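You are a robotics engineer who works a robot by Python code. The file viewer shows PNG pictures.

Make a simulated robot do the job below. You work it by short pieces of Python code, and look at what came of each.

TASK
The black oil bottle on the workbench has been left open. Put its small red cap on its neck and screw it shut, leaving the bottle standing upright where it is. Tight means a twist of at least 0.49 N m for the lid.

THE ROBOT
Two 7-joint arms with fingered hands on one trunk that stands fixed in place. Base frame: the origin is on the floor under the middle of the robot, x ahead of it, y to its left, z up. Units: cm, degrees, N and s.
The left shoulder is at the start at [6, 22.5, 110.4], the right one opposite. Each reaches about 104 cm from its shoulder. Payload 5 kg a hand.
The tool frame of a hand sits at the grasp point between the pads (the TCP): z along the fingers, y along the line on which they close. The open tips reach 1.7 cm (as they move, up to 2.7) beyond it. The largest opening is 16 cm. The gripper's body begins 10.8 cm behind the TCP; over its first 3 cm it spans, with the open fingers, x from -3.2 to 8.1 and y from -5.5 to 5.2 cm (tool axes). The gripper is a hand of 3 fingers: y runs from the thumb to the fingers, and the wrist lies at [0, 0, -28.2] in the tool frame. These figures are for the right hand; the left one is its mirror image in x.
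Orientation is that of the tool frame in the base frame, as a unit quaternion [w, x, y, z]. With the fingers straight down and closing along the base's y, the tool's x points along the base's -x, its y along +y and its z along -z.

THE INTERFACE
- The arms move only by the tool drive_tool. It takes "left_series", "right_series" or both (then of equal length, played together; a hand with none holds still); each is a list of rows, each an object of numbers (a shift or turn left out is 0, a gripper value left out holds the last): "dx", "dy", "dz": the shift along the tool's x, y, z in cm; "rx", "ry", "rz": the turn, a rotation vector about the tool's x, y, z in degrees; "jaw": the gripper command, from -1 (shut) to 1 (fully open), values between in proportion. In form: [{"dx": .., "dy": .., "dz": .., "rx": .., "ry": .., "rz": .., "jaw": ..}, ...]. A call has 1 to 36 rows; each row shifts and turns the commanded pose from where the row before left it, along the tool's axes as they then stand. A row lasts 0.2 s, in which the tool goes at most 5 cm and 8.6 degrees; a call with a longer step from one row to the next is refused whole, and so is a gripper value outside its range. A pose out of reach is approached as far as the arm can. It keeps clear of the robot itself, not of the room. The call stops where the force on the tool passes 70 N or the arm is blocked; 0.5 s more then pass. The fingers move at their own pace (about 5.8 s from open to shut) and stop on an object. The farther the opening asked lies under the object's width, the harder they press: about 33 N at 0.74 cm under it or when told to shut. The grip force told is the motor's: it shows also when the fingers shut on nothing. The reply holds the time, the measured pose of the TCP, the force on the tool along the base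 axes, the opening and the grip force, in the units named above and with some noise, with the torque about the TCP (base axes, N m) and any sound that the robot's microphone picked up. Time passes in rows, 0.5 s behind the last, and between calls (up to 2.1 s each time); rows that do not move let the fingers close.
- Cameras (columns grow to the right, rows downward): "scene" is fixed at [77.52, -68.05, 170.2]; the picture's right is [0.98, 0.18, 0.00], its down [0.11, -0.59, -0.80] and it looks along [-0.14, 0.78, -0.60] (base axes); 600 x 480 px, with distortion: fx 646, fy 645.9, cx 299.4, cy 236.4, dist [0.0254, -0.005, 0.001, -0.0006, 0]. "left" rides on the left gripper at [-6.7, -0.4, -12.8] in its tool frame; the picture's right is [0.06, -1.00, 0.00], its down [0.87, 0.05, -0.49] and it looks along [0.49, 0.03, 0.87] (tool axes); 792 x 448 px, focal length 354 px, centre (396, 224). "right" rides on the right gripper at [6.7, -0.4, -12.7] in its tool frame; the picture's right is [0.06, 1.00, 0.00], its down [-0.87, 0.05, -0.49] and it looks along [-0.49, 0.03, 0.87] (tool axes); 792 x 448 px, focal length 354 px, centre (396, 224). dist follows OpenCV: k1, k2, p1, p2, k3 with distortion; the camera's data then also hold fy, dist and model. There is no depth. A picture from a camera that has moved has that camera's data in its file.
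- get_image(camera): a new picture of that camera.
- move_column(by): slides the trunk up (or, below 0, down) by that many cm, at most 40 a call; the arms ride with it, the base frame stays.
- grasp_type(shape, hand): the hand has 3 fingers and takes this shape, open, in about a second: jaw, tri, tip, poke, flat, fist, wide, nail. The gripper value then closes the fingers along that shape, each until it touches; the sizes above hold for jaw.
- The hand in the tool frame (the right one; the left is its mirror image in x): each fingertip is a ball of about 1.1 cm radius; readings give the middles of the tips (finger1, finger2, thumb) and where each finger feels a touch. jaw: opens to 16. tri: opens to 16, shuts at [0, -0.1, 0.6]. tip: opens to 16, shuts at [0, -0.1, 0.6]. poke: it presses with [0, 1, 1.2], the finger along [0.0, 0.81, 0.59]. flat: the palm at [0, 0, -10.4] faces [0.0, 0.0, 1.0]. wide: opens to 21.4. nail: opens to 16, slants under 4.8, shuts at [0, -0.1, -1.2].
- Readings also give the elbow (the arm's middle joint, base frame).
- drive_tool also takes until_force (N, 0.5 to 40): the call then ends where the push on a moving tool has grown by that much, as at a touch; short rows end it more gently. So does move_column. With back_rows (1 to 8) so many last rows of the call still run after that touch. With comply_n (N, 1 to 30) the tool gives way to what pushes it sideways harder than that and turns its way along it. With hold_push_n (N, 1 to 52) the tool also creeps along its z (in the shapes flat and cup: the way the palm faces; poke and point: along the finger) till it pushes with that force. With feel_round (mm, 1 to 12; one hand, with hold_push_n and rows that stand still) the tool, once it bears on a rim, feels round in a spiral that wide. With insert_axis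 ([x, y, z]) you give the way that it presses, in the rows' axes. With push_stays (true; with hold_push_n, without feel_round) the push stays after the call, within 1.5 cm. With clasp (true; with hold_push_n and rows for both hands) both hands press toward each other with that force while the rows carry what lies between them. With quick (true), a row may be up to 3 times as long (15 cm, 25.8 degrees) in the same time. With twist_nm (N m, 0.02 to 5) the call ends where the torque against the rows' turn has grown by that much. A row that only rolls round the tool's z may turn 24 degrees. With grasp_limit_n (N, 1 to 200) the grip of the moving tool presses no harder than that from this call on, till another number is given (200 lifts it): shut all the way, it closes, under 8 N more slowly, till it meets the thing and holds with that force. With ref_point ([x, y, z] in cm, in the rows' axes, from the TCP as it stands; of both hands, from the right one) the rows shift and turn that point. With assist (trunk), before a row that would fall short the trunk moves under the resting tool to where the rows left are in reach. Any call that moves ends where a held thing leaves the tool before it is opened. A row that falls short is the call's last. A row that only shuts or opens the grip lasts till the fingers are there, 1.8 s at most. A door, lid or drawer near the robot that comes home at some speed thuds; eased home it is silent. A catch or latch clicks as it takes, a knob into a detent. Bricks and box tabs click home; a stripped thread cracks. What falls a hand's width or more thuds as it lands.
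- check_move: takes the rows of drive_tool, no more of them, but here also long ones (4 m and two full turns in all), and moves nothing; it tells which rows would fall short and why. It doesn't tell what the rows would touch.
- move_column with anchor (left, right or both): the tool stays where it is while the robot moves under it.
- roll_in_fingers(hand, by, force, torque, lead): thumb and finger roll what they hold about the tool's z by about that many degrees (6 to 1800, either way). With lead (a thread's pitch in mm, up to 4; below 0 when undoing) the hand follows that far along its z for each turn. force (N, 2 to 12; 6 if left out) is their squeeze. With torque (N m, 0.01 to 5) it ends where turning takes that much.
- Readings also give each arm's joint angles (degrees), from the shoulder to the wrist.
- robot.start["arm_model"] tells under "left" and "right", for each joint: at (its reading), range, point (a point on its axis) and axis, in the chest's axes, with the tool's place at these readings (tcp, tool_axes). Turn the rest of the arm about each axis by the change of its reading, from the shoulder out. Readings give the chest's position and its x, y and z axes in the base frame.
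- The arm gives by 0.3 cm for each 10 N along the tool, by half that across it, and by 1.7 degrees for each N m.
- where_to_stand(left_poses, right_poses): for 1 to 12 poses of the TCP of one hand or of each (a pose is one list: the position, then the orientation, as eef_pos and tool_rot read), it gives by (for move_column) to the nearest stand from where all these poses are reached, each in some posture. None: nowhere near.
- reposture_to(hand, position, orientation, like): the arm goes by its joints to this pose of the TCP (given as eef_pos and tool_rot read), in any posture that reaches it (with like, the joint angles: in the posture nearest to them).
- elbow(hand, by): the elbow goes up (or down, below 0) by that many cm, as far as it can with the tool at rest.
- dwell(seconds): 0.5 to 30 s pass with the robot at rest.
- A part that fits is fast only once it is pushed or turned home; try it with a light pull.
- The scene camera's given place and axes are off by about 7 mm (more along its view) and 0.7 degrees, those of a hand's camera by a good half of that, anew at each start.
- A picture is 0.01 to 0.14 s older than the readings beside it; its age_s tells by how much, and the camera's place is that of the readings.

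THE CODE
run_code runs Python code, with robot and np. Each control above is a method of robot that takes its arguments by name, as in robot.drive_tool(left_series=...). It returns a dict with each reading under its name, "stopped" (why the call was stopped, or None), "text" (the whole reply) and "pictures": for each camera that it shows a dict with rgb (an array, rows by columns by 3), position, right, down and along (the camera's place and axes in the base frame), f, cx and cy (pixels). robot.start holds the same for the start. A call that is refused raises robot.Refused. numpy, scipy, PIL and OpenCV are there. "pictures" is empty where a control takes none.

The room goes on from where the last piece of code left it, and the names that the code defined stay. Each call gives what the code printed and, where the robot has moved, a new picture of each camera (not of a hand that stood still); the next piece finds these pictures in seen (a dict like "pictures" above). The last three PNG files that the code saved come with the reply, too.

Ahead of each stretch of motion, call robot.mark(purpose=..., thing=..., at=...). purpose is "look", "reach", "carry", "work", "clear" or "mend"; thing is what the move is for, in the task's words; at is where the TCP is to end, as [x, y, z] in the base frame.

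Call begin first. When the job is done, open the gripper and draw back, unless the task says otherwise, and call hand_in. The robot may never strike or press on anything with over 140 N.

Request:
begin()

```text
The code runs in /workdir/runs/start0.
time_s: 0.0
left_eef_pos: [50.19, 17.56, 132.72]
left_tool_rot: [0.0, 0.0, 1.0, 0.0]
left_wrist_force: [0.0, -0.1, -0.1]
left_moment: [0.01, -0.04, -0.02]
left_finger_gap: 15.97
left_grasp_force: 0.1
left_shape: jaw
left_fingertips: [[-1.49, 9.1, 0.66], [1.41, 9.18, 0.6], [-0.02, -9.23, 0.52]]
left_joint angles: [-34.2, 16.1, -11.1, 67.0, -64.3, 132.3, 61.8]
left_elbow: [18.6, 28.07, 148.15]
right_eef_pos: [51.33, -32.38, 124.04]
right_tool_rot: [0.001, -0.001, 1.0, 0.0]
right_wrist_force: [-0.2, 0.4, -1.1]
right_moment: [0.02, 0.02, -0.02]
right_finger_gap: 15.99
right_grasp_force: 0.1
right_shape: jaw
right_fingertips: [[1.53, 9.02, 0.62], [-1.51, 8.97, 0.69], [0.0, -9.16, 0.48]]
right_joint angles: [-2.8, 9.2, 4.1, 81.2, -57.3, 112.4, -120.1]
right_elbow: [16.2, -34.67, 147.29]
trunk travel left (down, up): [-49.2, 9.8]
chest position: [-0.0, -0.02, 110.37]
chest axes: [[1.0, 0.0, -0.0001], [0.0, 1.0, 0.0], [0.0001, 0.0, 1.0]]
at 0 s; pictures: scene, right, left
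```

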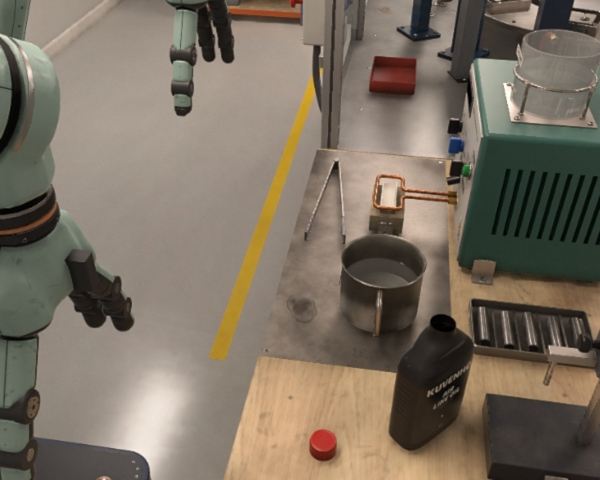

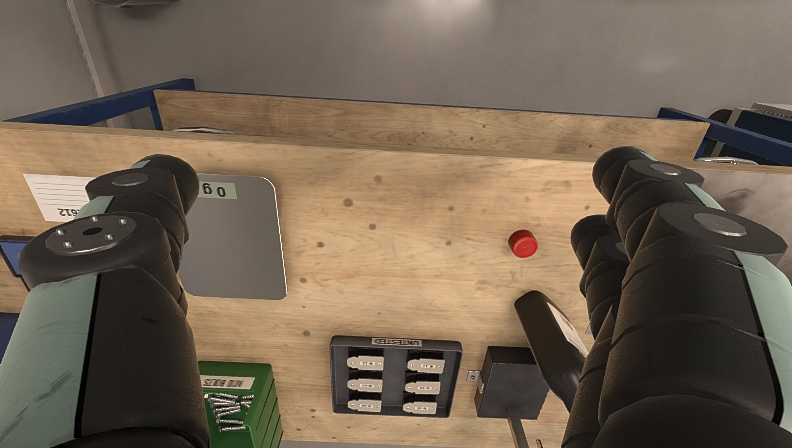

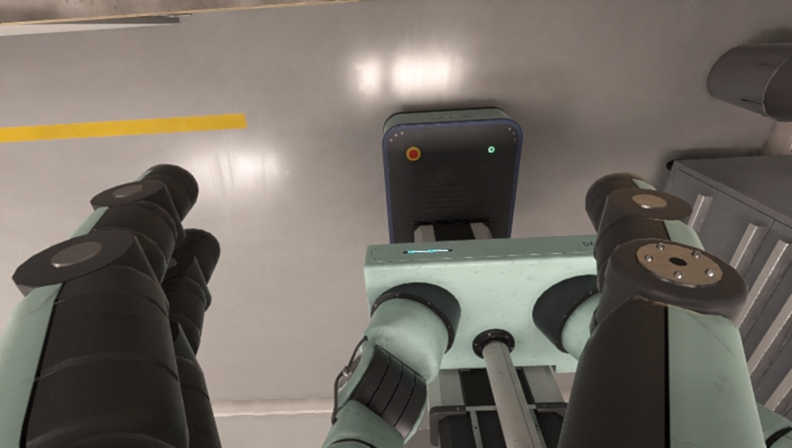

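```python
import json
from PIL import Image
S=robot.start
print(S.keys())
for k,v in S['pictures'].items():
    print(k,{a:(b if a!='rgb' else b.shape) for a,b in v.items()})
print(S['arm_model'])
def crop(p,box,s,name):
    im=Image.fromarray(np.asarray(p['rgb']).astype('uint8')).crop(box)
    im=im.resize((im.width*s,im.height*s),Image.BICUBIC); im.save(name)
crop(S['pictures']['scene'],(280,290,520,480),5,'a.png')
crop(S['pictures']['right'],(460,200,660,448),5,'b.png')
crop(S['pictures']['scene'],(0,0,600,480),2,'c.png')
```

```text
dict_keys(['stopped', 'text', 'time_s', 'left_eef_pos', 'left_tool_rot', 'left_wrist_force', 'left_moment', 'left_finger_gap', 'left_grasp_force', 'left_shape', 'left_fingertips', 'left_joint angles', 'left_elbow', 'right_eef_pos', 'right_tool_rot', 'right_wrist_force', 'right_moment', 'right_finger_gap', 'right_grasp_force', 'right_shape', 'right_fingertips', 'right_joint angles', 'right_elbow', 'trunk travel left (down, up)', 'chest position', 'chest axes', 'pictures', 'arm_model'])
scene {'position': array([ 77.52, -68.05, 170.2 ]), 'right': array([0.9843, 0.1764, 0.    ]), 'down': array([ 0.1065, -0.5943, -0.7971]), 'along': array([-0.1407,  0.7846, -0.6038]), 'f': 646.0, 'cx': 299.4, 'cy': 236.4, 'fy': 645.9, 'dist': array([ 0.0254, -0.005 ,  0.001 , -0.0006,  0.    ]), 'model': 'radial', 'age_s': 0.087, 'rgb': (480, 600, 3)}
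right {'position': array([ 44.57, -32.84, 136.65]), 'right': array([-6.170e-02,  9.981e-01,  6.000e-04]), 'down': array([0.8691, 0.0534, 0.4919]), 'along': array([ 0.4909,  0.0309, -0.8706]), 'f': 353.9, 'cx': 396.0, 'cy': 224.0, 'age_s': 0.028, 'rgb': (448, 792, 3)}
left {'position': array([ 56.87,  17.1 , 145.42]), 'right': array([-6.180e-02, -9.981e-01, -1.000e-04]), 'down': array([-0.8694,  0.0538,  0.4912]), 'along': array([-0.4902,  0.0304, -0.8711]), 'f': 353.9, 'cx': 396.0, 'cy': 224.0, 'age_s': 0.054, 'rgb': (448, 792, 3)}
{'left': {'at': [-34.2, 16.15, -11.08, 66.99, -64.34, 132.32, 61.78], 'range': [[-129.0, 129.0], [-84.0, 118.0], [-147.0, 147.0], [2.0, 147.0], [-164.0, 164.0], [-164.0, 164.0], [-172.0, 172.0]], 'point': [[5.99, 16.63, -16.03], [5.99, 22.49, 0.01], [8.76, 24.69, 11.53], [18.68, 28.1, 37.9], [28.41, 25.63, 44.4], [50.2, 17.57, 50.53], [50.2, 17.57, 43.53]], 'axis': [[-0.0001, 0.3429, 0.9394], [0.5621, 0.7769, -0.2836], [-0.2299, -0.1826, -0.9559], [0.3989, 0.8783, -0.2637], [-0.9069, 0.3354, -0.2549], [-0.4097, 0.7631, 0.4998], [-0.0001, 0.0004, 1.0]], 'slides': [False, False, False, False, False, False, False], 'tcp': [50.2, 17.56, 22.35], 'tool_axes': [[-1.0, -0.0003, -0.0001], [-0.0003, 1.0, -0.0004], [0.0001, -0.0004, -1.0]]}, 'right': {'at': [-2.85, 9.17, 4.12, 81.21, -57.33, 112.39, -120.13], 'range': [[-129.0, 129.0], [-84.0, 118.0], [-147.0, 147.0], [2.0, 147.0], [-164.0, 164.0], [-164.0, 164.0], [-172.0, 172.0]], 'point': [[5.99, -16.62, -16.03], [5.99, -22.48, 0.01], [7.91, -26.47, 11.22], [16.2, -35.12, 36.95], [27.45, -35.19, 40.99], [51.3, -32.42, 41.84], [51.3, -32.42, 34.84]], 'axis': [[0.0001, 0.3429, -0.9394], [-0.0497, 0.9382, 0.3425], [0.1591, -0.3311, 0.9301], [-0.1204, 0.9286, 0.3511], [0.9927, 0.1153, 0.0355], [0.4348, 0.7489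, -0.5002], [0.0001, 0.0, -1.0]], 'slides': [False, False, False, False, False, False, False], 'tcp': [51.3, -32.42, 13.67], 'tool_axes': [[-1.0, 0.0001, -0.0001], [0.0001, 1.0, 0.0], [0.0001, 0.0, -1.0]]}}
at 0 s; pictures: a.png, b.png, c.png
```

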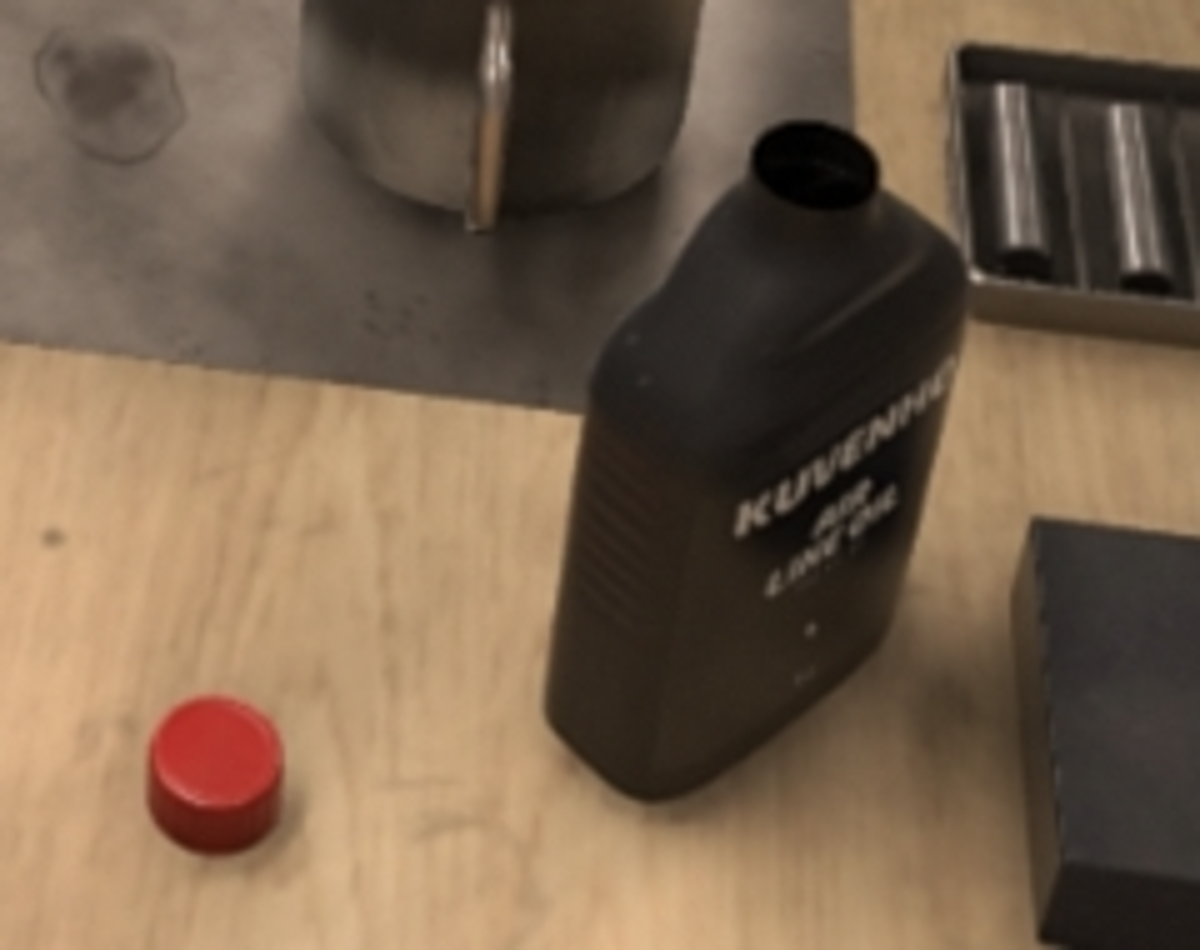

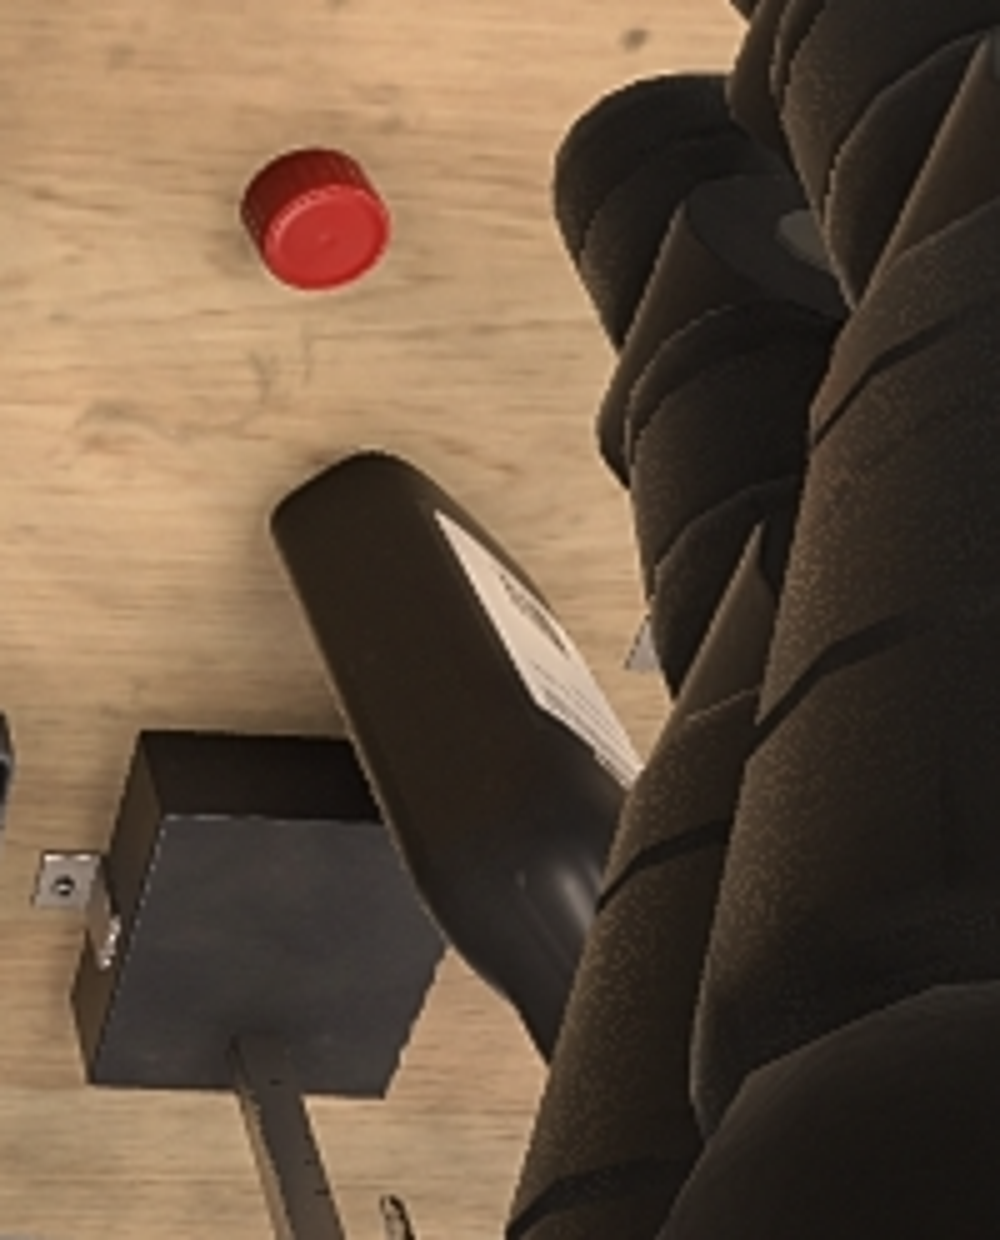

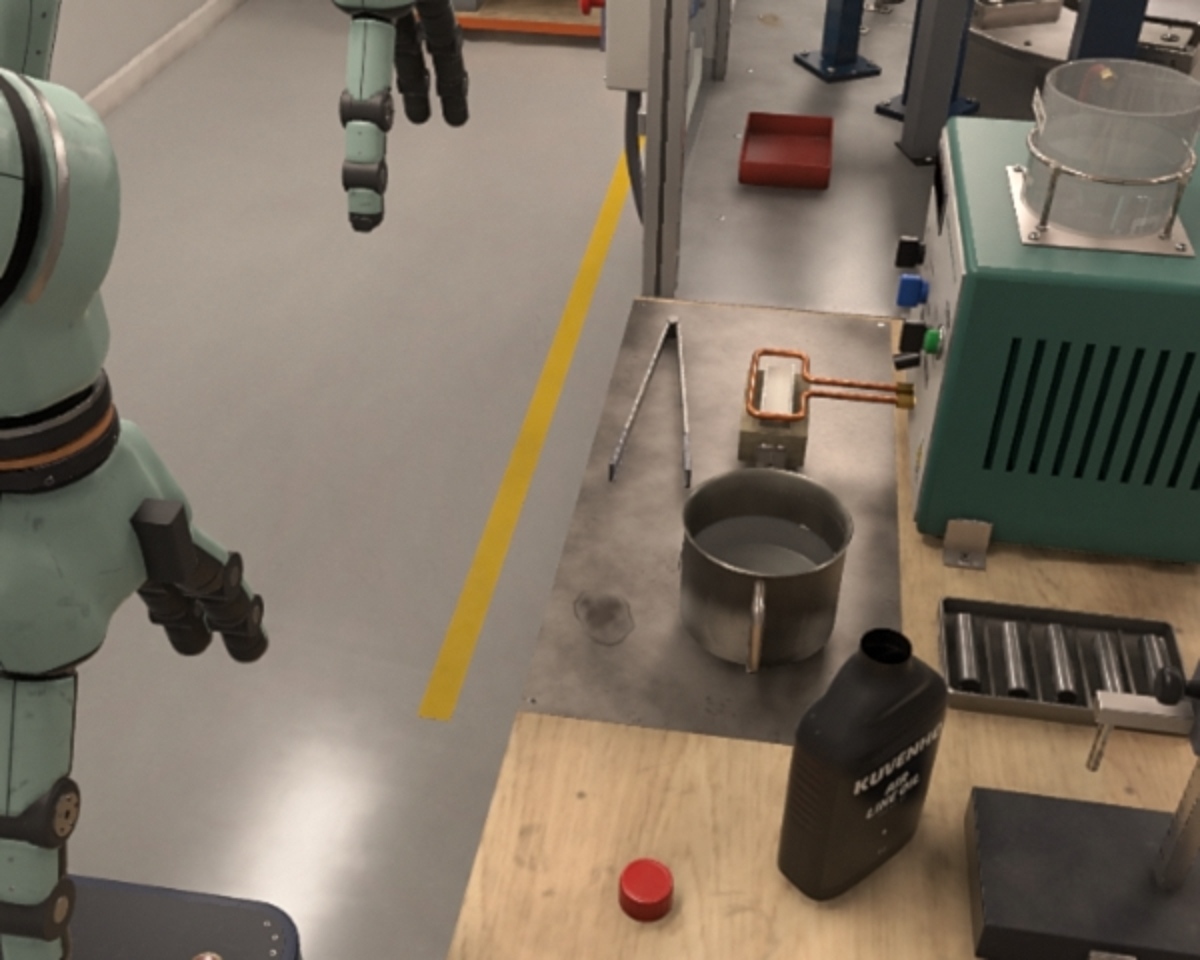

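```python
import cv2
from scipy.spatial.transform import Rotation as Rot
np.set_printoptions(precision=2,suppress=True)
def ray(p,u,v):
    if 'dist' in p:
        K=np.array([[p['f'],0,p['cx']],[0,p['fy'],p['cy']],[0,0,1]])
        x,y=cv2.undistortPoints(np.array([[[u,v]]],float),K,np.array(p['dist']))[0,0]
    else:
        x,y=(u-p['cx'])/p['f'],(v-p['cy'])/p['f']
    d=x*np.array(p['right'])+y*np.array(p['down'])+np.array(p['along'])
    return np.array(p['position'],float),d/np.linalg.norm(d)
def proj(p,P):
    P=np.atleast_2d(P).astype(float)-p['position']
    z=P@p['along'];x=P@p['right']/z;y=P@p['down']/z
    if 'dist' in p:
        k1,k2,p1,p2,k3=p['dist'];r=x*x+y*y
        g=1+k1*r+k2*r*r
        x,y=x*g+2*p1*x*y+p2*(r+2*x*x),y*g+p1*(r+2*y*y)+2*p2*x*y
    return np.c_[x*p['f']+p['cx'],y*p.get('fy',p['f'])+p['cy']]
def tri(*rs):
    A=np.zeros((3,3));b=np.zeros(3)
    for o,d in rs:
        M=np.eye(3)-np.outer(d,d);A+=M;b+=M@o
    P=np.linalg.solve(A,b)
    return P,[round(float(np.linalg.norm(np.cross(P-o,d))),2) for o,d in rs]
def onz(p,u,v,z):
    o,d=ray(p,u,v);return o+d*(z-o[2])/d[2]
sc0=S['pictures']['scene'];r0=S['pictures']['right']
print('cap top',tri(ray(sc0,323,439.2),ray(r0,524.8,247.2)))
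print('spot',tri(ray(sc0,280+53/5-.5,290+538/5-.5),ray(r0,460+635/5-.5,200+38/5-.5)))
print('block corner',tri(ray(sc0,280+1062/5-.5,290+862/5-.5),ray(r0,460+167/5-.5,200+818/5-.5)))
```

```text
cap top (array([ 71.23, -13.01,  93.56]), [0.58, 0.58])
spot (array([65.06, -5.32, 91.98]), [0.65, 0.65])
block corner (array([ 93.7 , -13.7 ,  95.39]), [0.63, 0.63])
at 0 s; pictures: none, as the robot has not moved
```

```python
zt=91.3
def A(x,y):return (280+x/5-.5,290+y/5-.5)
def B(x,y):return (460+x/5-.5,200+y/5-.5)
def C(x,y):return (x/2-.5,y/2-.5)
for n,p in dict(l=(545,715),f=(650,803),r=(887,645),capb=(214,855)).items(): print(n,onz(sc0,*A(*p),zt))
for n,p in dict(a=(270,520),b=(380,450),c=(560,630),capb=(315,148)).items(): print(n,onz(r0,*B(*p),zt))
for z in (106,108,110,112,114): print(z,'neck',onz(sc0,*A(815,165),z), np.linalg.norm(onz(sc0,*A(750,160),z)-onz(sc0,*A(880,170),z)))
print('cap dia',np.linalg.norm(onz(sc0,*A(150,755),93.5)-onz(sc0,*A(284,760),93.5)))
for n,p in dict(potbase=(755,665),edge1=(518,712),edge2=(450,955),edge3=(636,298),mach=(918,535),tray=(945,705),blk=(968,830)).items(): print(n,onz(sc0,*C(*p),zt))
for z in (98,100,102,104): print('pot rim',z,onz(sc0,*C(768,520),z),onz(sc0,*C(683,520),z),onz(sc0,*C(853,520),z),onz(sc0,*C(760,585),z))
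for z in (100,104,108,112,116): print('stand',z,onz(sc0,*C(1093,765),z),onz(sc0,*C(1098,695),z))
crop(r0,(440,320,640,448),5,'b.png')
crop(sc0,(480,280,600,480),5,'a.png')
```

```text
l [80.03 -9.31 91.3 ]
f [ 83.13 -11.7   91.3 ]
r [89.76 -5.07 91.3 ]
capb [ 71.32 -15.51  91.3 ]
a [ 84.3 -10.5  91.3]
b [81.08 -7.57 91.3 ]
c [88.7   0.82 91.3 ]
capb [ 69.86 -12.43  91.3 ]
106 neck [ 85.77  -0.71 106.  ] 3.5796747457945433
108 neck [ 85.51  -2.81 108.  ] 3.4681583985735163
110 neck [ 85.25  -4.9  110.  ] 3.356642051352501
112 neck [ 85.  -7. 112.] 3.245125704131487
114 neck [ 84.74  -9.1  114.  ] 3.133609356910487
cap dia 3.7070111737819547
potbase [76.77 10.45 91.3 ]
edge1 [58.25  1.76 91.3 ]
edge2 [ 58.68 -20.32  91.3 ]
edge3 [57.19 70.6  91.3 ]
mach [90.61 30.34 91.3 ]
tray [92.4   8.69 91.3 ]
blk [93.63 -3.64 91.3 ]
pot rim 98 [76.52 21.74 98.  ] [69.13 20.41 98.  ] [83.9  23.07 98.  ] [76.49 13.06 98.  ]
pot rim 100 [ 76.54  19.25 100.  ] [ 69.36  17.96 100.  ] [ 83.72  20.55 100.  ] [ 76.52  10.82 100.  ]
pot rim 102 [ 76.57  16.77 102.  ] [ 69.59  15.51 102.  ] [ 83.55  18.02 102.  ] [ 76.55   8.57 102.  ]
pot rim 104 [ 76.6   14.28 104.  ] [ 69.82  13.06 104.  ] [ 83.37  15.5  104.  ] [ 76.58   6.32 104.  ]
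stand 100 [100.6  -3.6 100. ] [101.77   3.25 100.  ]
stand 104 [ 99.28  -7.27 104.  ] [100.39  -0.82 104.  ]
stand 108 [ 97.97 -10.94 108.  ] [ 99.01  -4.88 108.  ]
stand 112 [ 96.65 -14.61 112.  ] [ 97.63  -8.94 112.  ]
stand 116 [ 95.34 -18.29 116.  ] [ 96.24 -13.   116.  ]
at 0 s; pictures: b.png, a.png
```

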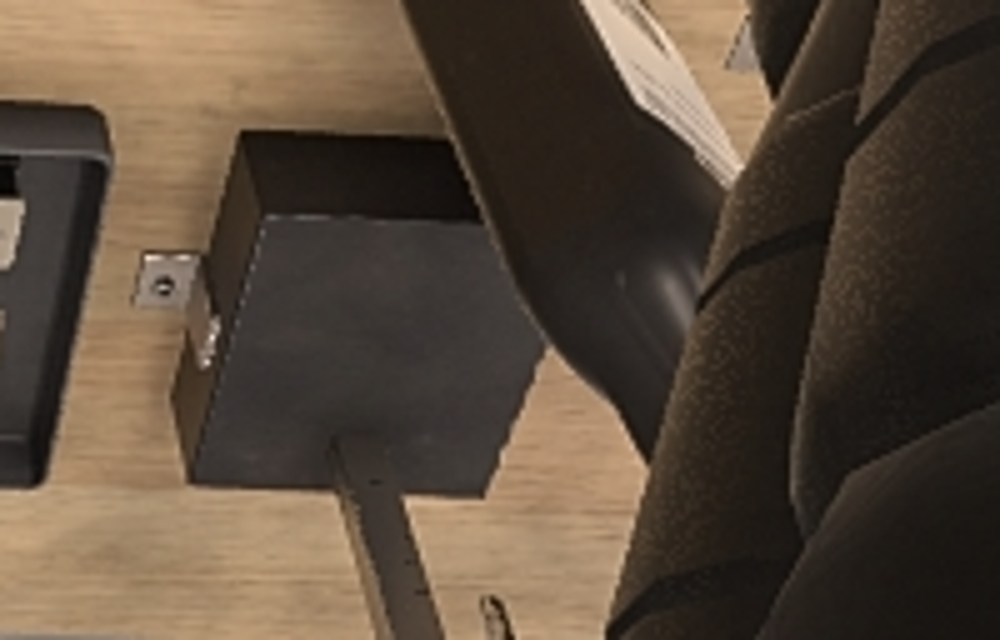

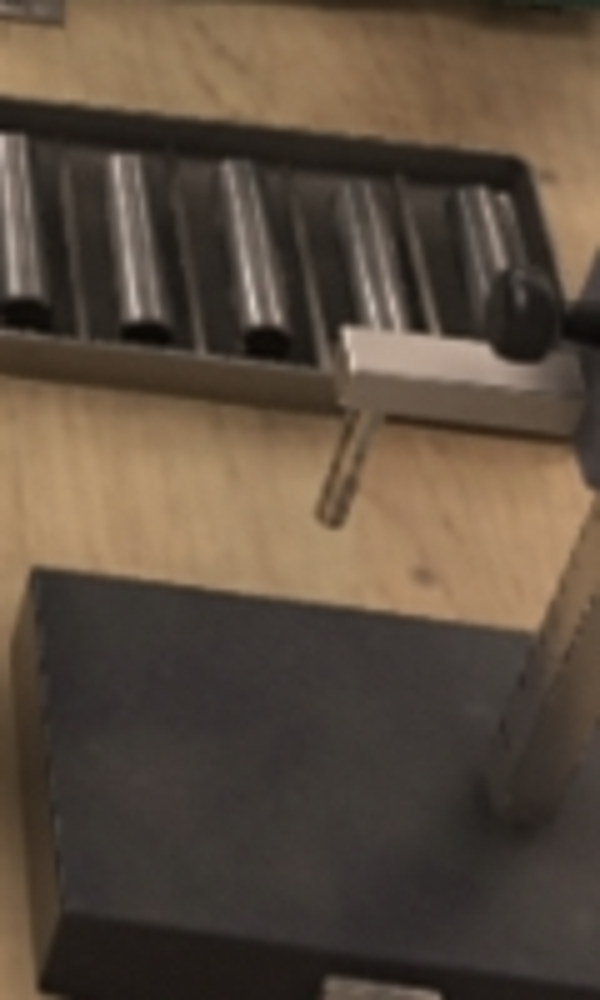

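```python
from scipy.optimize import least_squares
AM=S['arm_model']
def fk(h,q,full=False):
    m=AM[h];R=np.eye(3);t=np.zeros(3);pts=[]
    for i in range(7):
        a=np.array(m['axis'][i]);a=a/np.linalg.norm(a);p=np.array(m['point'][i])
        pts.append(R@p+t)
        Ri=Rot.from_rotvec(a*np.radians(q[i]-m['at'][i])).as_matrix()
        t=R@(p-Ri@p)+t;R=R@Ri
    P=R@np.array(m['tcp'])+t;Rt=R@np.array(m['tool_axes']).T
    return (P,Rt,np.array(pts)) if full else (P,Rt)
def ik(h,P,R,q0,cz=110.37,w=0.002):
    rg=np.array(AM[h]['range']);P=np.array(P)-[0,0,cz];q0=np.clip(q0,rg[:,0]+1,rg[:,1]-1)
    def f(q):
        p,r=fk(h,q);return np.r_[p-P,Rot.from_matrix(r@R.T).as_rotvec()*57,w*(q-q0)]
    s=least_squares(f,q0,bounds=(rg[:,0],rg[:,1]),max_nfev=60)
    return s.x,np.linalg.norm(s.fun[:6])
def Rz(a):return Rot.from_euler('z',a,degrees=True).as_matrix()
def Ry(a):return Rot.from_euler('y',a,degrees=True).as_matrix()
R0=np.diag([-1.,1,-1])
def ori(az,tilt,flip=False):
    # fingers point toward azimuth az, tilt from straight down; flip: tool x on the upper side
    return Rz(az)@Ry(-tilt)@R0@(Rz(180) if flip else np.eye(3))
def quat(R):
    q=Rot.from_matrix(R).as_quat();return [float(q[3]),*map(float,q[:3])]
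def mat(q):return Rot.from_quat([*q[1:],q[0]]).as_matrix()
N=np.array([85.6,-5.5,112.])
for tilt in (0,10,15,20,25,30):
    r=robot.where_to_stand(right_poses=[[*map(float,N),*quat(ori(12,tilt))]])
    print(tilt,r['text'])
for h,az0 in (('right',12),('left',-19)):
  for flip in (False,True):
    for tilt in (25,35,45):
        out=[]
        for da in (-60,-45,-30,0,30,45,60):
            best=None
            for j7 in (-100,0,100):
                q0=np.array(AM[h]['at']);q0[6]=j7
                q,e=ik(h,N,ori(az0+da,tilt,flip),q0,120)
                if best is None or e<best[1]-.01:best=(q,e)
            out.append(f"{da}:e{best[1]:.1f} j4={best[0][3]:.0f} j7={best[0][6]:.0f}")
        print(h,flip,tilt,out)
```

```text
0 by: None
10 by: None
15 by: None
20 by: None
25 by: None
30 by: None
right False 25 ['-60:e2.0 j4=12 j7=-55', '-45:e0.0 j4=23 j7=-60', '-30:e0.0 j4=41 j7=-64', '0:e0.0 j4=50 j7=-92', '30:e0.0 j4=41 j7=-134', '45:e0.0 j4=23 j7=-162', '60:e2.0 j4=12 j7=164']
right False 35 ['-60:e0.2 j4=12 j7=-49', '-45:e0.0 j4=46 j7=-38', '-30:e0.0 j4=59 j7=-43', '0:e0.0 j4=68 j7=-73', '30:e0.0 j4=59 j7=-124', '45:e0.0 j4=46 j7=-152', '60:e0.2 j4=12 j7=169']
right False 45 ['-60:e0.0 j4=34 j7=-29', '-45:e0.0 j4=58 j7=-21', '-30:e0.0 j4=71 j7=-21', '0:e0.0 j4=81 j7=-46', '30:e0.0 j4=71 j7=-117', '45:e0.0 j4=58 j7=-149', '60:e0.0 j4=34 j7=166']
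right True 25 ['-60:e2.0 j4=12 j7=122', '-45:e0.0 j4=23 j7=119', '-30:e0.0 j4=41 j7=109', '0:e0.0 j4=50 j7=74', '30:e0.0 j4=41 j7=37', '45:e0.0 j4=23 j7=15', '60:e2.0 j4=12 j7=-8']
right True 35 ['-60:e0.2 j4=12 j7=130', '-45:e0.0 j4=46 j7=139', '-30:e0.0 j4=59 j7=107', '0:e0.0 j4=68 j7=64', '30:e0.0 j4=59 j7=31', '45:e0.0 j4=46 j7=14', '60:e0.2 j4=12 j7=-8']
right True 45 ['-60:e0.0 j4=34 j7=150', '-45:e0.0 j4=58 j7=153', '-30:e0.0 j4=71 j7=100', '0:e0.0 j4=81 j7=46', '30:e0.0 j4=71 j7=16', '45:e0.0 j4=58 j7=4', '60:e0.0 j4=34 j7=-8']
left False 25 ['-60:e4.5 j4=12 j7=-9', '-45:e2.2 j4=12 j7=8', '-30:e0.4 j4=12 j7=28', '0:e0.0 j4=33 j7=76', '30:e0.4 j4=12 j7=98', '45:e2.3 j4=12 j7=109', '60:e4.7 j4=12 j7=123']
left False 35 ['-60:e2.7 j4=12 j7=-10', '-45:e0.0 j4=26 j7=17', '-30:e0.0 j4=47 j7=42', '0:e0.0 j4=58 j7=64', '30:e0.0 j4=46 j7=110', '45:e0.0 j4=24 j7=128', '60:e2.9 j4=12 j7=127']
left False 45 ['-60:e1.2 j4=12 j7=-13', '-45:e0.0 j4=46 j7=17', '-30:e0.0 j4=62 j7=11', '0:e0.0 j4=72 j7=48', '30:e0.0 j4=61 j7=102', '45:e0.0 j4=45 j7=146', '60:e1.4 j4=12 j7=134']
left True 25 ['-60:e4.5 j4=12 j7=166', '-45:e2.2 j4=12 j7=-165', '-30:e0.4 j4=12 j7=-148', '0:e0.0 j4=33 j7=-101', '30:e0.4 j4=12 j7=-80', '45:e2.3 j4=12 j7=-66', '60:e4.7 j4=12 j7=-54']
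left True 35 ['-60:e2.7 j4=12 j7=165', '-45:e0.0 j4=26 j7=-161', '-30:e0.0 j4=47 j7=-131', '0:e0.0 j4=58 j7=-81', '30:e0.0 j4=46 j7=-52', '45:e0.0 j4=24 j7=-52', '60:e2.9 j4=12 j7=-48']
left True 45 ['-60:e1.2 j4=12 j7=163', '-45:e0.0 j4=46 j7=-156', '-30:e0.0 j4=62 j7=-123', '0:e0.0 j4=73 j7=-57', '30:e0.0 j4=61 j7=-28', '45:e0.0 j4=45 j7=-30', '60:e1.4 j4=12 j7=-42']
at 0 s; pictures: scene
```

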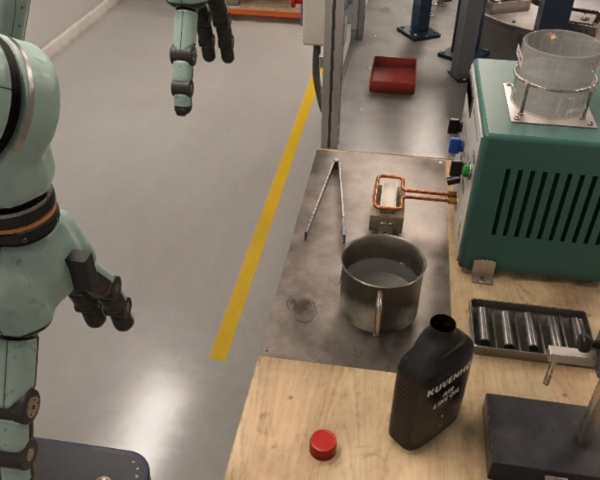

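```python
def row(P0,Ra,P1,Rb,jaw=None):
    d=Ra.T@(np.array(P1)-P0);r=np.degrees(Rot.from_matrix(Ra.T@Rb).as_rotvec())
    o=dict(dx=float(d[0]),dy=float(d[1]),dz=float(d[2]),rx=float(r[0]),ry=float(r[1]),rz=float(r[2]))
    if jaw is not None:o['jaw']=float(jaw)
    return o
last=S
def pose(h,r=None):
    r=r or last;return np.array(r[h+'_eef_pos'],float),mat(r[h+'_tool_rot'])
for tilt in (30,35,40,45,60,75,90):
    print(tilt,[robot.where_to_stand(right_poses=[[*map(float,N),*quat(ori(12+da,tilt))]])['text'] for da in (-50,-40,-30,0,30,40,50)])
for tilt in (0,20,30,40):
    print(tilt,robot.check_move(right_series=[row(*pose('right'),N,ori(12,tilt))])['text'])
```

```text
30 ['by: None', 'by: None', 'by: None', 'by: None', 'by: None', 'by: None', 'by: None']
35 ['by: None', 'by: None', 'by: None', 'by: 0.0', 'by: None', 'by: None', 'by: None']
40 ['by: None', 'by: None', 'by: 0.0', 'by: 0.0', 'by: 0.0', 'by: None', 'by: None']
45 ['by: None', 'by: 0.0', 'by: 0.0', 'by: 0.0', 'by: 0.0', 'by: 0.0', 'by: None']
60 ['by: 0.0', 'by: 0.0', 'by: 0.0', 'by: 0.0', 'by: 0.0', 'by: 0.0', 'by: 0.0']
75 ['by: 0.0', 'by: 0.0', 'by: 0.0', 'by: 0.0', 'by: 0.0', 'by: 0.0', 'by: 0.0']
90 ['by: 0.0', 'by: 0.0', 'by: 0.0', 'by: 0.0', 'by: 0.0', 'by: 0.0', 'by: 0.0']
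0 right hand would fall short: row 1 (row 1: the arm is stretched; short by 15.7 cm and 5.0 degrees; no clear posture reaches the last pose from here; with assist the robot looks for a place from which the rows are in reach)
right fingertips at the last pose, as now bent (base frame): [[82.3, 2.9, 111.3], [85.2, 3.5, 111.3], [87.5, -14.6, 111.4]]
20 right hand would fall short: row 1 (row 1: the arm is stretched; short by 2.2 cm and 1.0 degrees; the last pose is in reach with the trunk moved by 5.0 cm; with assist the robot looks for a place from which the rows are in reach)
right fingertips at the last pose, as now bent (base frame): [[82.6, 2.9, 110.8], [85.4, 3.5, 111.8], [87.7, -14.6, 111.5]]
30 every row is in reach
right fingertips at the last pose, as now bent (base frame): [[82.8, 3.0, 110.6], [85.4, 3.5, 112.1], [87.8, -14.6, 111.5]]
40 every row is in reach
right fingertips at the last pose, as now bent (base frame): [[83.1, 3.0, 110.5], [85.3, 3.5, 112.4], [87.8, -14.6, 111.6]]
at 0 s; pictures: scene
```

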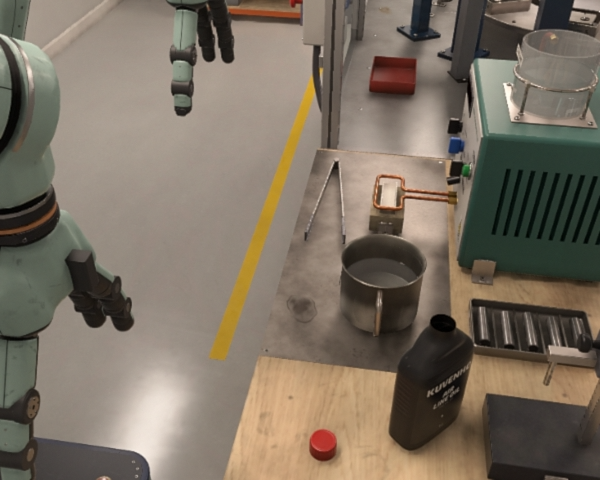

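```python
robot.mark(purpose="reach",thing="small red cap",at=[71.2,-13.0,93.0])
last=robot.grasp_type(shape='tip',hand='left')
print(last['text'])
```

```text
time_s: 0.9
left_eef_pos: [50.19, 17.56, 132.72]
left_tool_rot: [0.0, 0.0, 1.0, 0.0]
left_wrist_force: [0.7, 0.1, -0.4]
left_moment: [0.0, 0.01, 0.01]
left_finger_gap: 15.97
left_grasp_force: 0.2
left_shape: tip
left_fingertips: [[-1.49, 9.1, 0.66], [1.41, 9.18, 0.6], [-0.02, -9.23, 0.52]]
left_joint angles: [-34.2, 16.1, -11.1, 67.0, -64.3, 132.3, 61.8]
left_elbow: [18.6, 28.07, 148.15]
right_eef_pos: [51.33, -32.38, 124.03]
right_tool_rot: [0.001, -0.001, 1.0, 0.0]
right_wrist_force: [-0.1, 0.6, -0.2]
right_moment: [0.02, -0.03, 0.03]
right_finger_gap: 15.99
right_grasp_force: 0.1
right_shape: jaw
right_fingertips: [[1.53, 9.02, 0.62], [-1.51, 8.97, 0.69], [0.0, -9.16, 0.48]]
right_joint angles: [-2.8, 9.2, 4.1, 81.2, -57.3, 112.4, -120.1]
right_elbow: [16.2, -34.67, 147.29]
trunk travel left (down, up): [-49.2, 9.8]
chest position: [-0.0, -0.02, 110.37]
chest axes: [[1.0, 0.0, -0.0001], [0.0, 1.0, 0.0], [0.0001, 0.0, 1.0]]
at 1 s; pictures: scene
```

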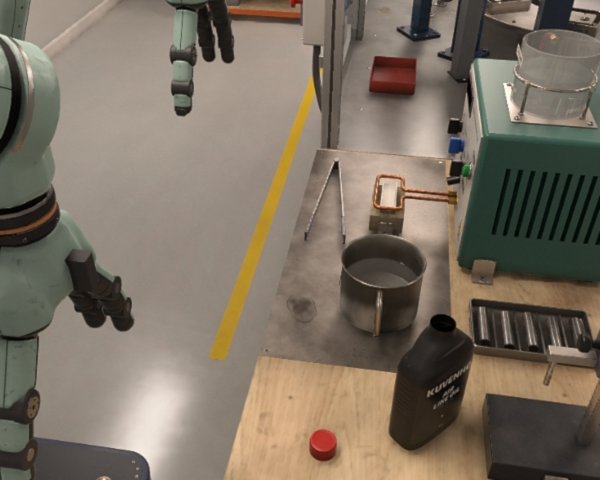

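```python
from scipy.spatial.transform import Slerp
from scipy.interpolate import PchipInterpolator
def path(P0,Ra,wps,n=None,jaw=None,vmax=4.0,wmax=7.0,ease=True,poses=False):
    Ps=np.array([P0]+[w[0] for w in wps],float);Rs=Rot.from_matrix([Ra]+[w[1] for w in wps])
    L=[max(np.linalg.norm(Ps[i+1]-Ps[i])/vmax,np.degrees((Rs[i].inv()*Rs[i+1]).magnitude())/wmax,1e-3) for i in range(len(wps))]
    s=np.r_[0,np.cumsum(L)]
    if n is None:n=int(np.ceil(s[-1]*1.2))+1
    u=np.linspace(0,1,n+1)
    if ease:u=0.5*u+0.5*(3*u*u-2*u**3)
    u=np.clip(u*s[-1],0,s[-1])
    PP=PchipInterpolator(s,Ps)(u);RR=Slerp(s,Rs)(u).as_matrix()
    if poses:return PP,RR
    return [row(PP[i],RR[i],PP[i+1],RR[i+1],jaw) for i in range(n)]
def show(r,hs=('left','right')):
    print('t',r['time_s'],'stopped:',r['stopped'])
    for l in r['text'].split('\n'):
        if any(l.startswith(h) for h in hs) or not (l.startswith(('left_','right_','chest axes','time_s'))):print(' ',l)
rows=path(*pose('left'),[([58,4,119],ori(-15,28))],n=12,jaw=-0.1)
print(robot.check_move(left_series=rows)['text'])
last=robot.drive_tool(left_series=rows);show(last,('left',))
```

```text
every row is in reach
left fingertips at the last pose, as now bent (base frame): [[61.9, 12.4, 119.2], [59.4, 13.1, 117.8], [55.9, -4.9, 118.6]]
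t 3.8 stopped: None
  left_eef_pos: [57.96, 3.9, 118.95]
  left_tool_rot: [0.239, 0.127, 0.962, -0.033]
  left_wrist_force: [0.2, -0.8, 0.6]
  left_moment: [0.04, -0.02, 0.0]
  left_finger_gap: 7.2
  left_grasp_force: 0.1
  left_shape: tip
  left_fingertips: [[-1.51, 4.68, 0.57], [1.49, 4.8, 0.57], [-0.01, -4.91, 0.45]]
  left_joint angles: [-36.2, 13.7, -3.6, 101.8, -46.1, 59.7, 103.5]
  left_elbow: [17.12, 28.16, 148.71]
  left joints allow a turn about the tool's z of: [280.0, -70.0]
  trunk travel left (down, up): [-49.2, 9.8]
  chest position: [-0.01, -0.02, 110.37]
at 4 s; pictures: scene, left
```

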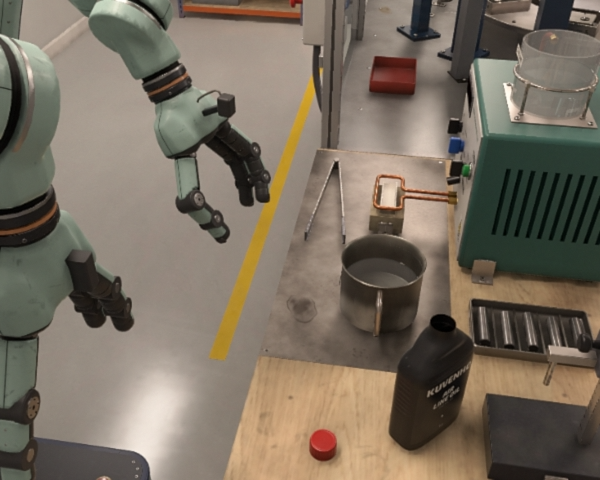

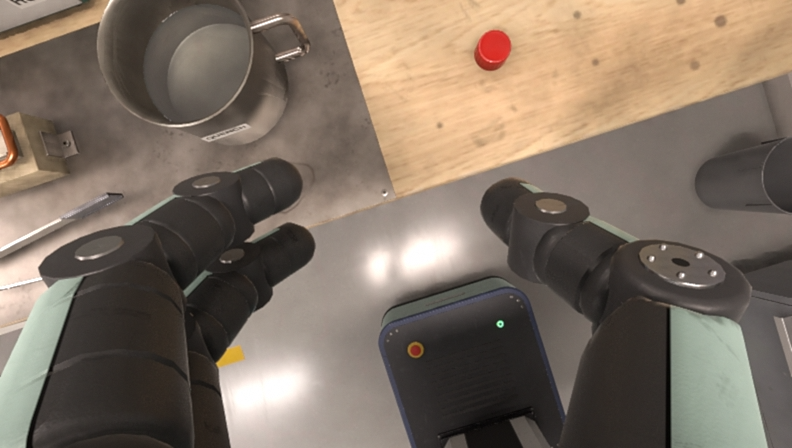

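```python
l1=seen['left'];sc1=seen['scene'];L1=last
robot.mark(purpose="reach",thing="small red cap",at=[71.2,-13.0,93.5])
rows=path(*pose('right'),[([62.5,-21,112],ori(36,20))],n=10,jaw=-0.08)
print(robot.check_move(right_series=rows)['text'])
last=robot.drive_tool(right_series=rows);show(last,('right',))
```

```text
every row is in reach
right fingertips at the last pose, as now bent (base frame): [[56.3, -14.5, 110.8], [58.5, -12.8, 111.9], [68.0, -28.4, 111.5]]
t 6.3 stopped: None
  right_eef_pos: [62.53, -20.95, 111.89]
  right_tool_rot: [0.163, -0.301, 0.938, 0.055]
  right_wrist_force: [0.3, -0.1, 0.3]
  right_moment: [-0.02, 0.0, -0.02]
  right_finger_gap: 7.26
  right_grasp_force: 0.1
  right_shape: jaw
  right_fingertips: [[1.58, 4.69, 0.6], [-1.49, 4.79, 0.63], [0.0, -4.8, 0.48]]
  right_joint angles: [2.4, 16.5, 11.3, 95.8, -33.2, 63.6, -129.9]
  right_elbow: [21.06, -35.09, 145.73]
  right joints allow a turn about the tool's z of: [360.0, -50.0]
  trunk travel left (down, up): [-49.2, 9.8]
  chest position: [-0.01, -0.04, 110.37]
at 6 s; pictures: scene, right
```

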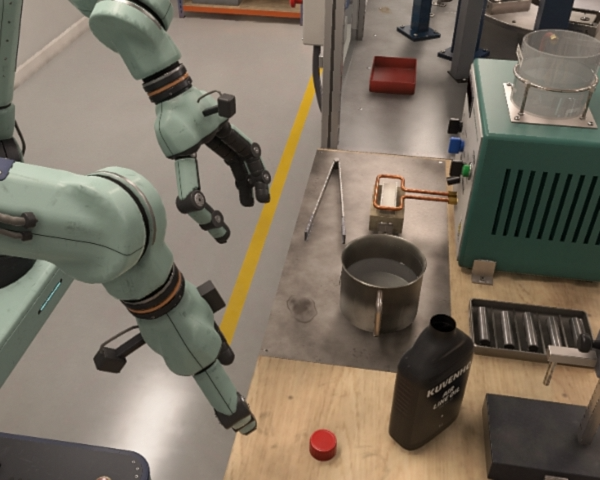

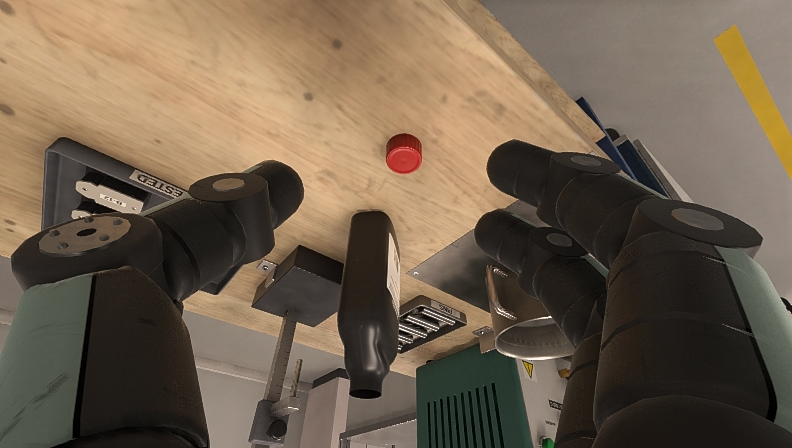

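```python
r1=seen['right'];sc2=seen['scene'];R1=last
crop(r1,(375,125,435,185),14,'a.png')
im=np.asarray(r1['rgb']).astype(float)
def gam(p,g=.55):return dict(rgb=255*(np.asarray(p['rgb'])/255.)**g)
crop(gam(r1),(320,200,420,410),5,'b.png')
crop(l1,(465,20,525,80),14,'c.png')
print(tri(ray(r1,405,160),ray(r0,524.8,247.2),ray(l1,495,46),ray(sc0,323,439.2)))
print(tri(ray(r1,365.5,393.5),ray(sc0,*A(815,165))))
```

```text
(array([ 72.04, -12.2 ,  92.4 ]), [0.36, 0.36, 0.86, 1.19])
(array([ 85.05,  -6.75, 111.68]), [0.06, 0.06])
at 6 s; pictures: a.png, b.png, c.png
```

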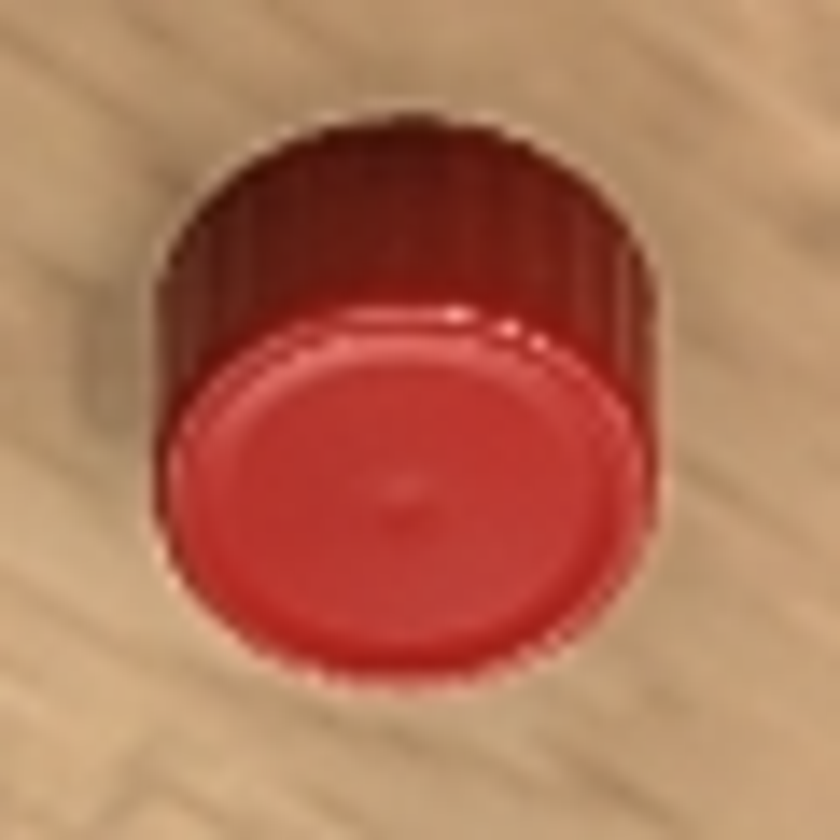

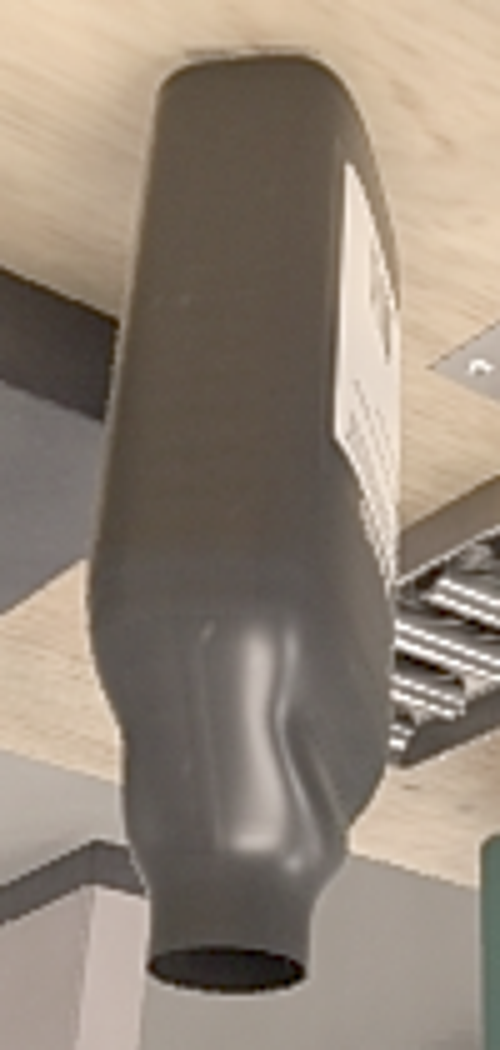

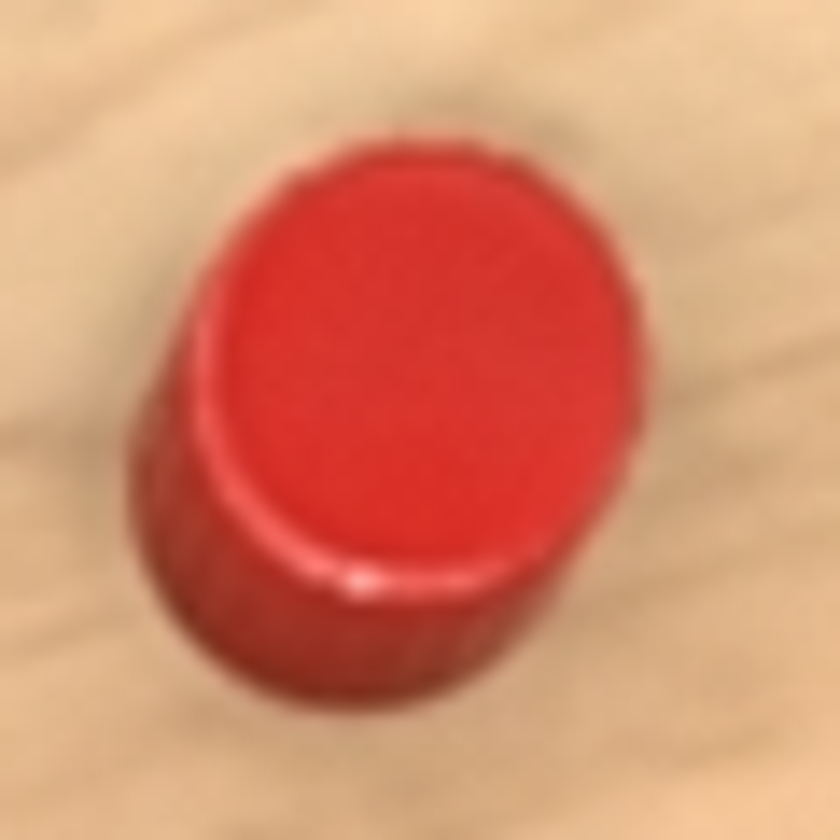

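```python
def rect(p,z=91.,x0=55,x1=100,y0=-50,y1=30,s=12):
    xs=np.arange(x1,x0,-1/s);ys=np.arange(y1,y0,-1/s)
    Y,X=np.meshgrid(ys,xs)
    uv=proj(p,np.c_[X.ravel(),Y.ravel(),np.full(X.size,z)]).reshape(*X.shape,2).astype('float32')
    return cv2.remap(np.asarray(p['rgb']).astype('uint8'),uv[...,0],uv[...,1],cv2.INTER_CUBIC)
a=[rect(p) for p in (sc0,r0,r1,l1)]
Image.fromarray(np.vstack([np.hstack(a[:2]),np.hstack(a[2:])])).save('a.png')
crop(gam(r1),(220,120,580,280),4,'b.png')
crop(gam(l1),(220,140,580,300),4,'c.png')
for p,r,h in((r0,S,'right'),(r1,R1,'right'),(l1,L1,'left')):
    P,R=pose(h,r);print(R.T@(p['position']-P),R.T@p['right'],R.T@p['down'],R.T@p['along'])
```

```text
[  6.74  -0.45 -12.62] [ 0.06  1.   -0.  ] [-0.87  0.05 -0.49] [-0.49  0.03  0.87]
[  6.82  -0.67 -12.87] [ 0.06  1.   -0.  ] [-0.87  0.05 -0.49] [-0.49  0.03  0.87]
[ -6.61  -0.17 -12.86] [ 0.06 -1.    0.  ] [ 0.87  0.05 -0.49] [0.49 0.03 0.87]
at 6 s; pictures: a.png, b.png, c.png
```

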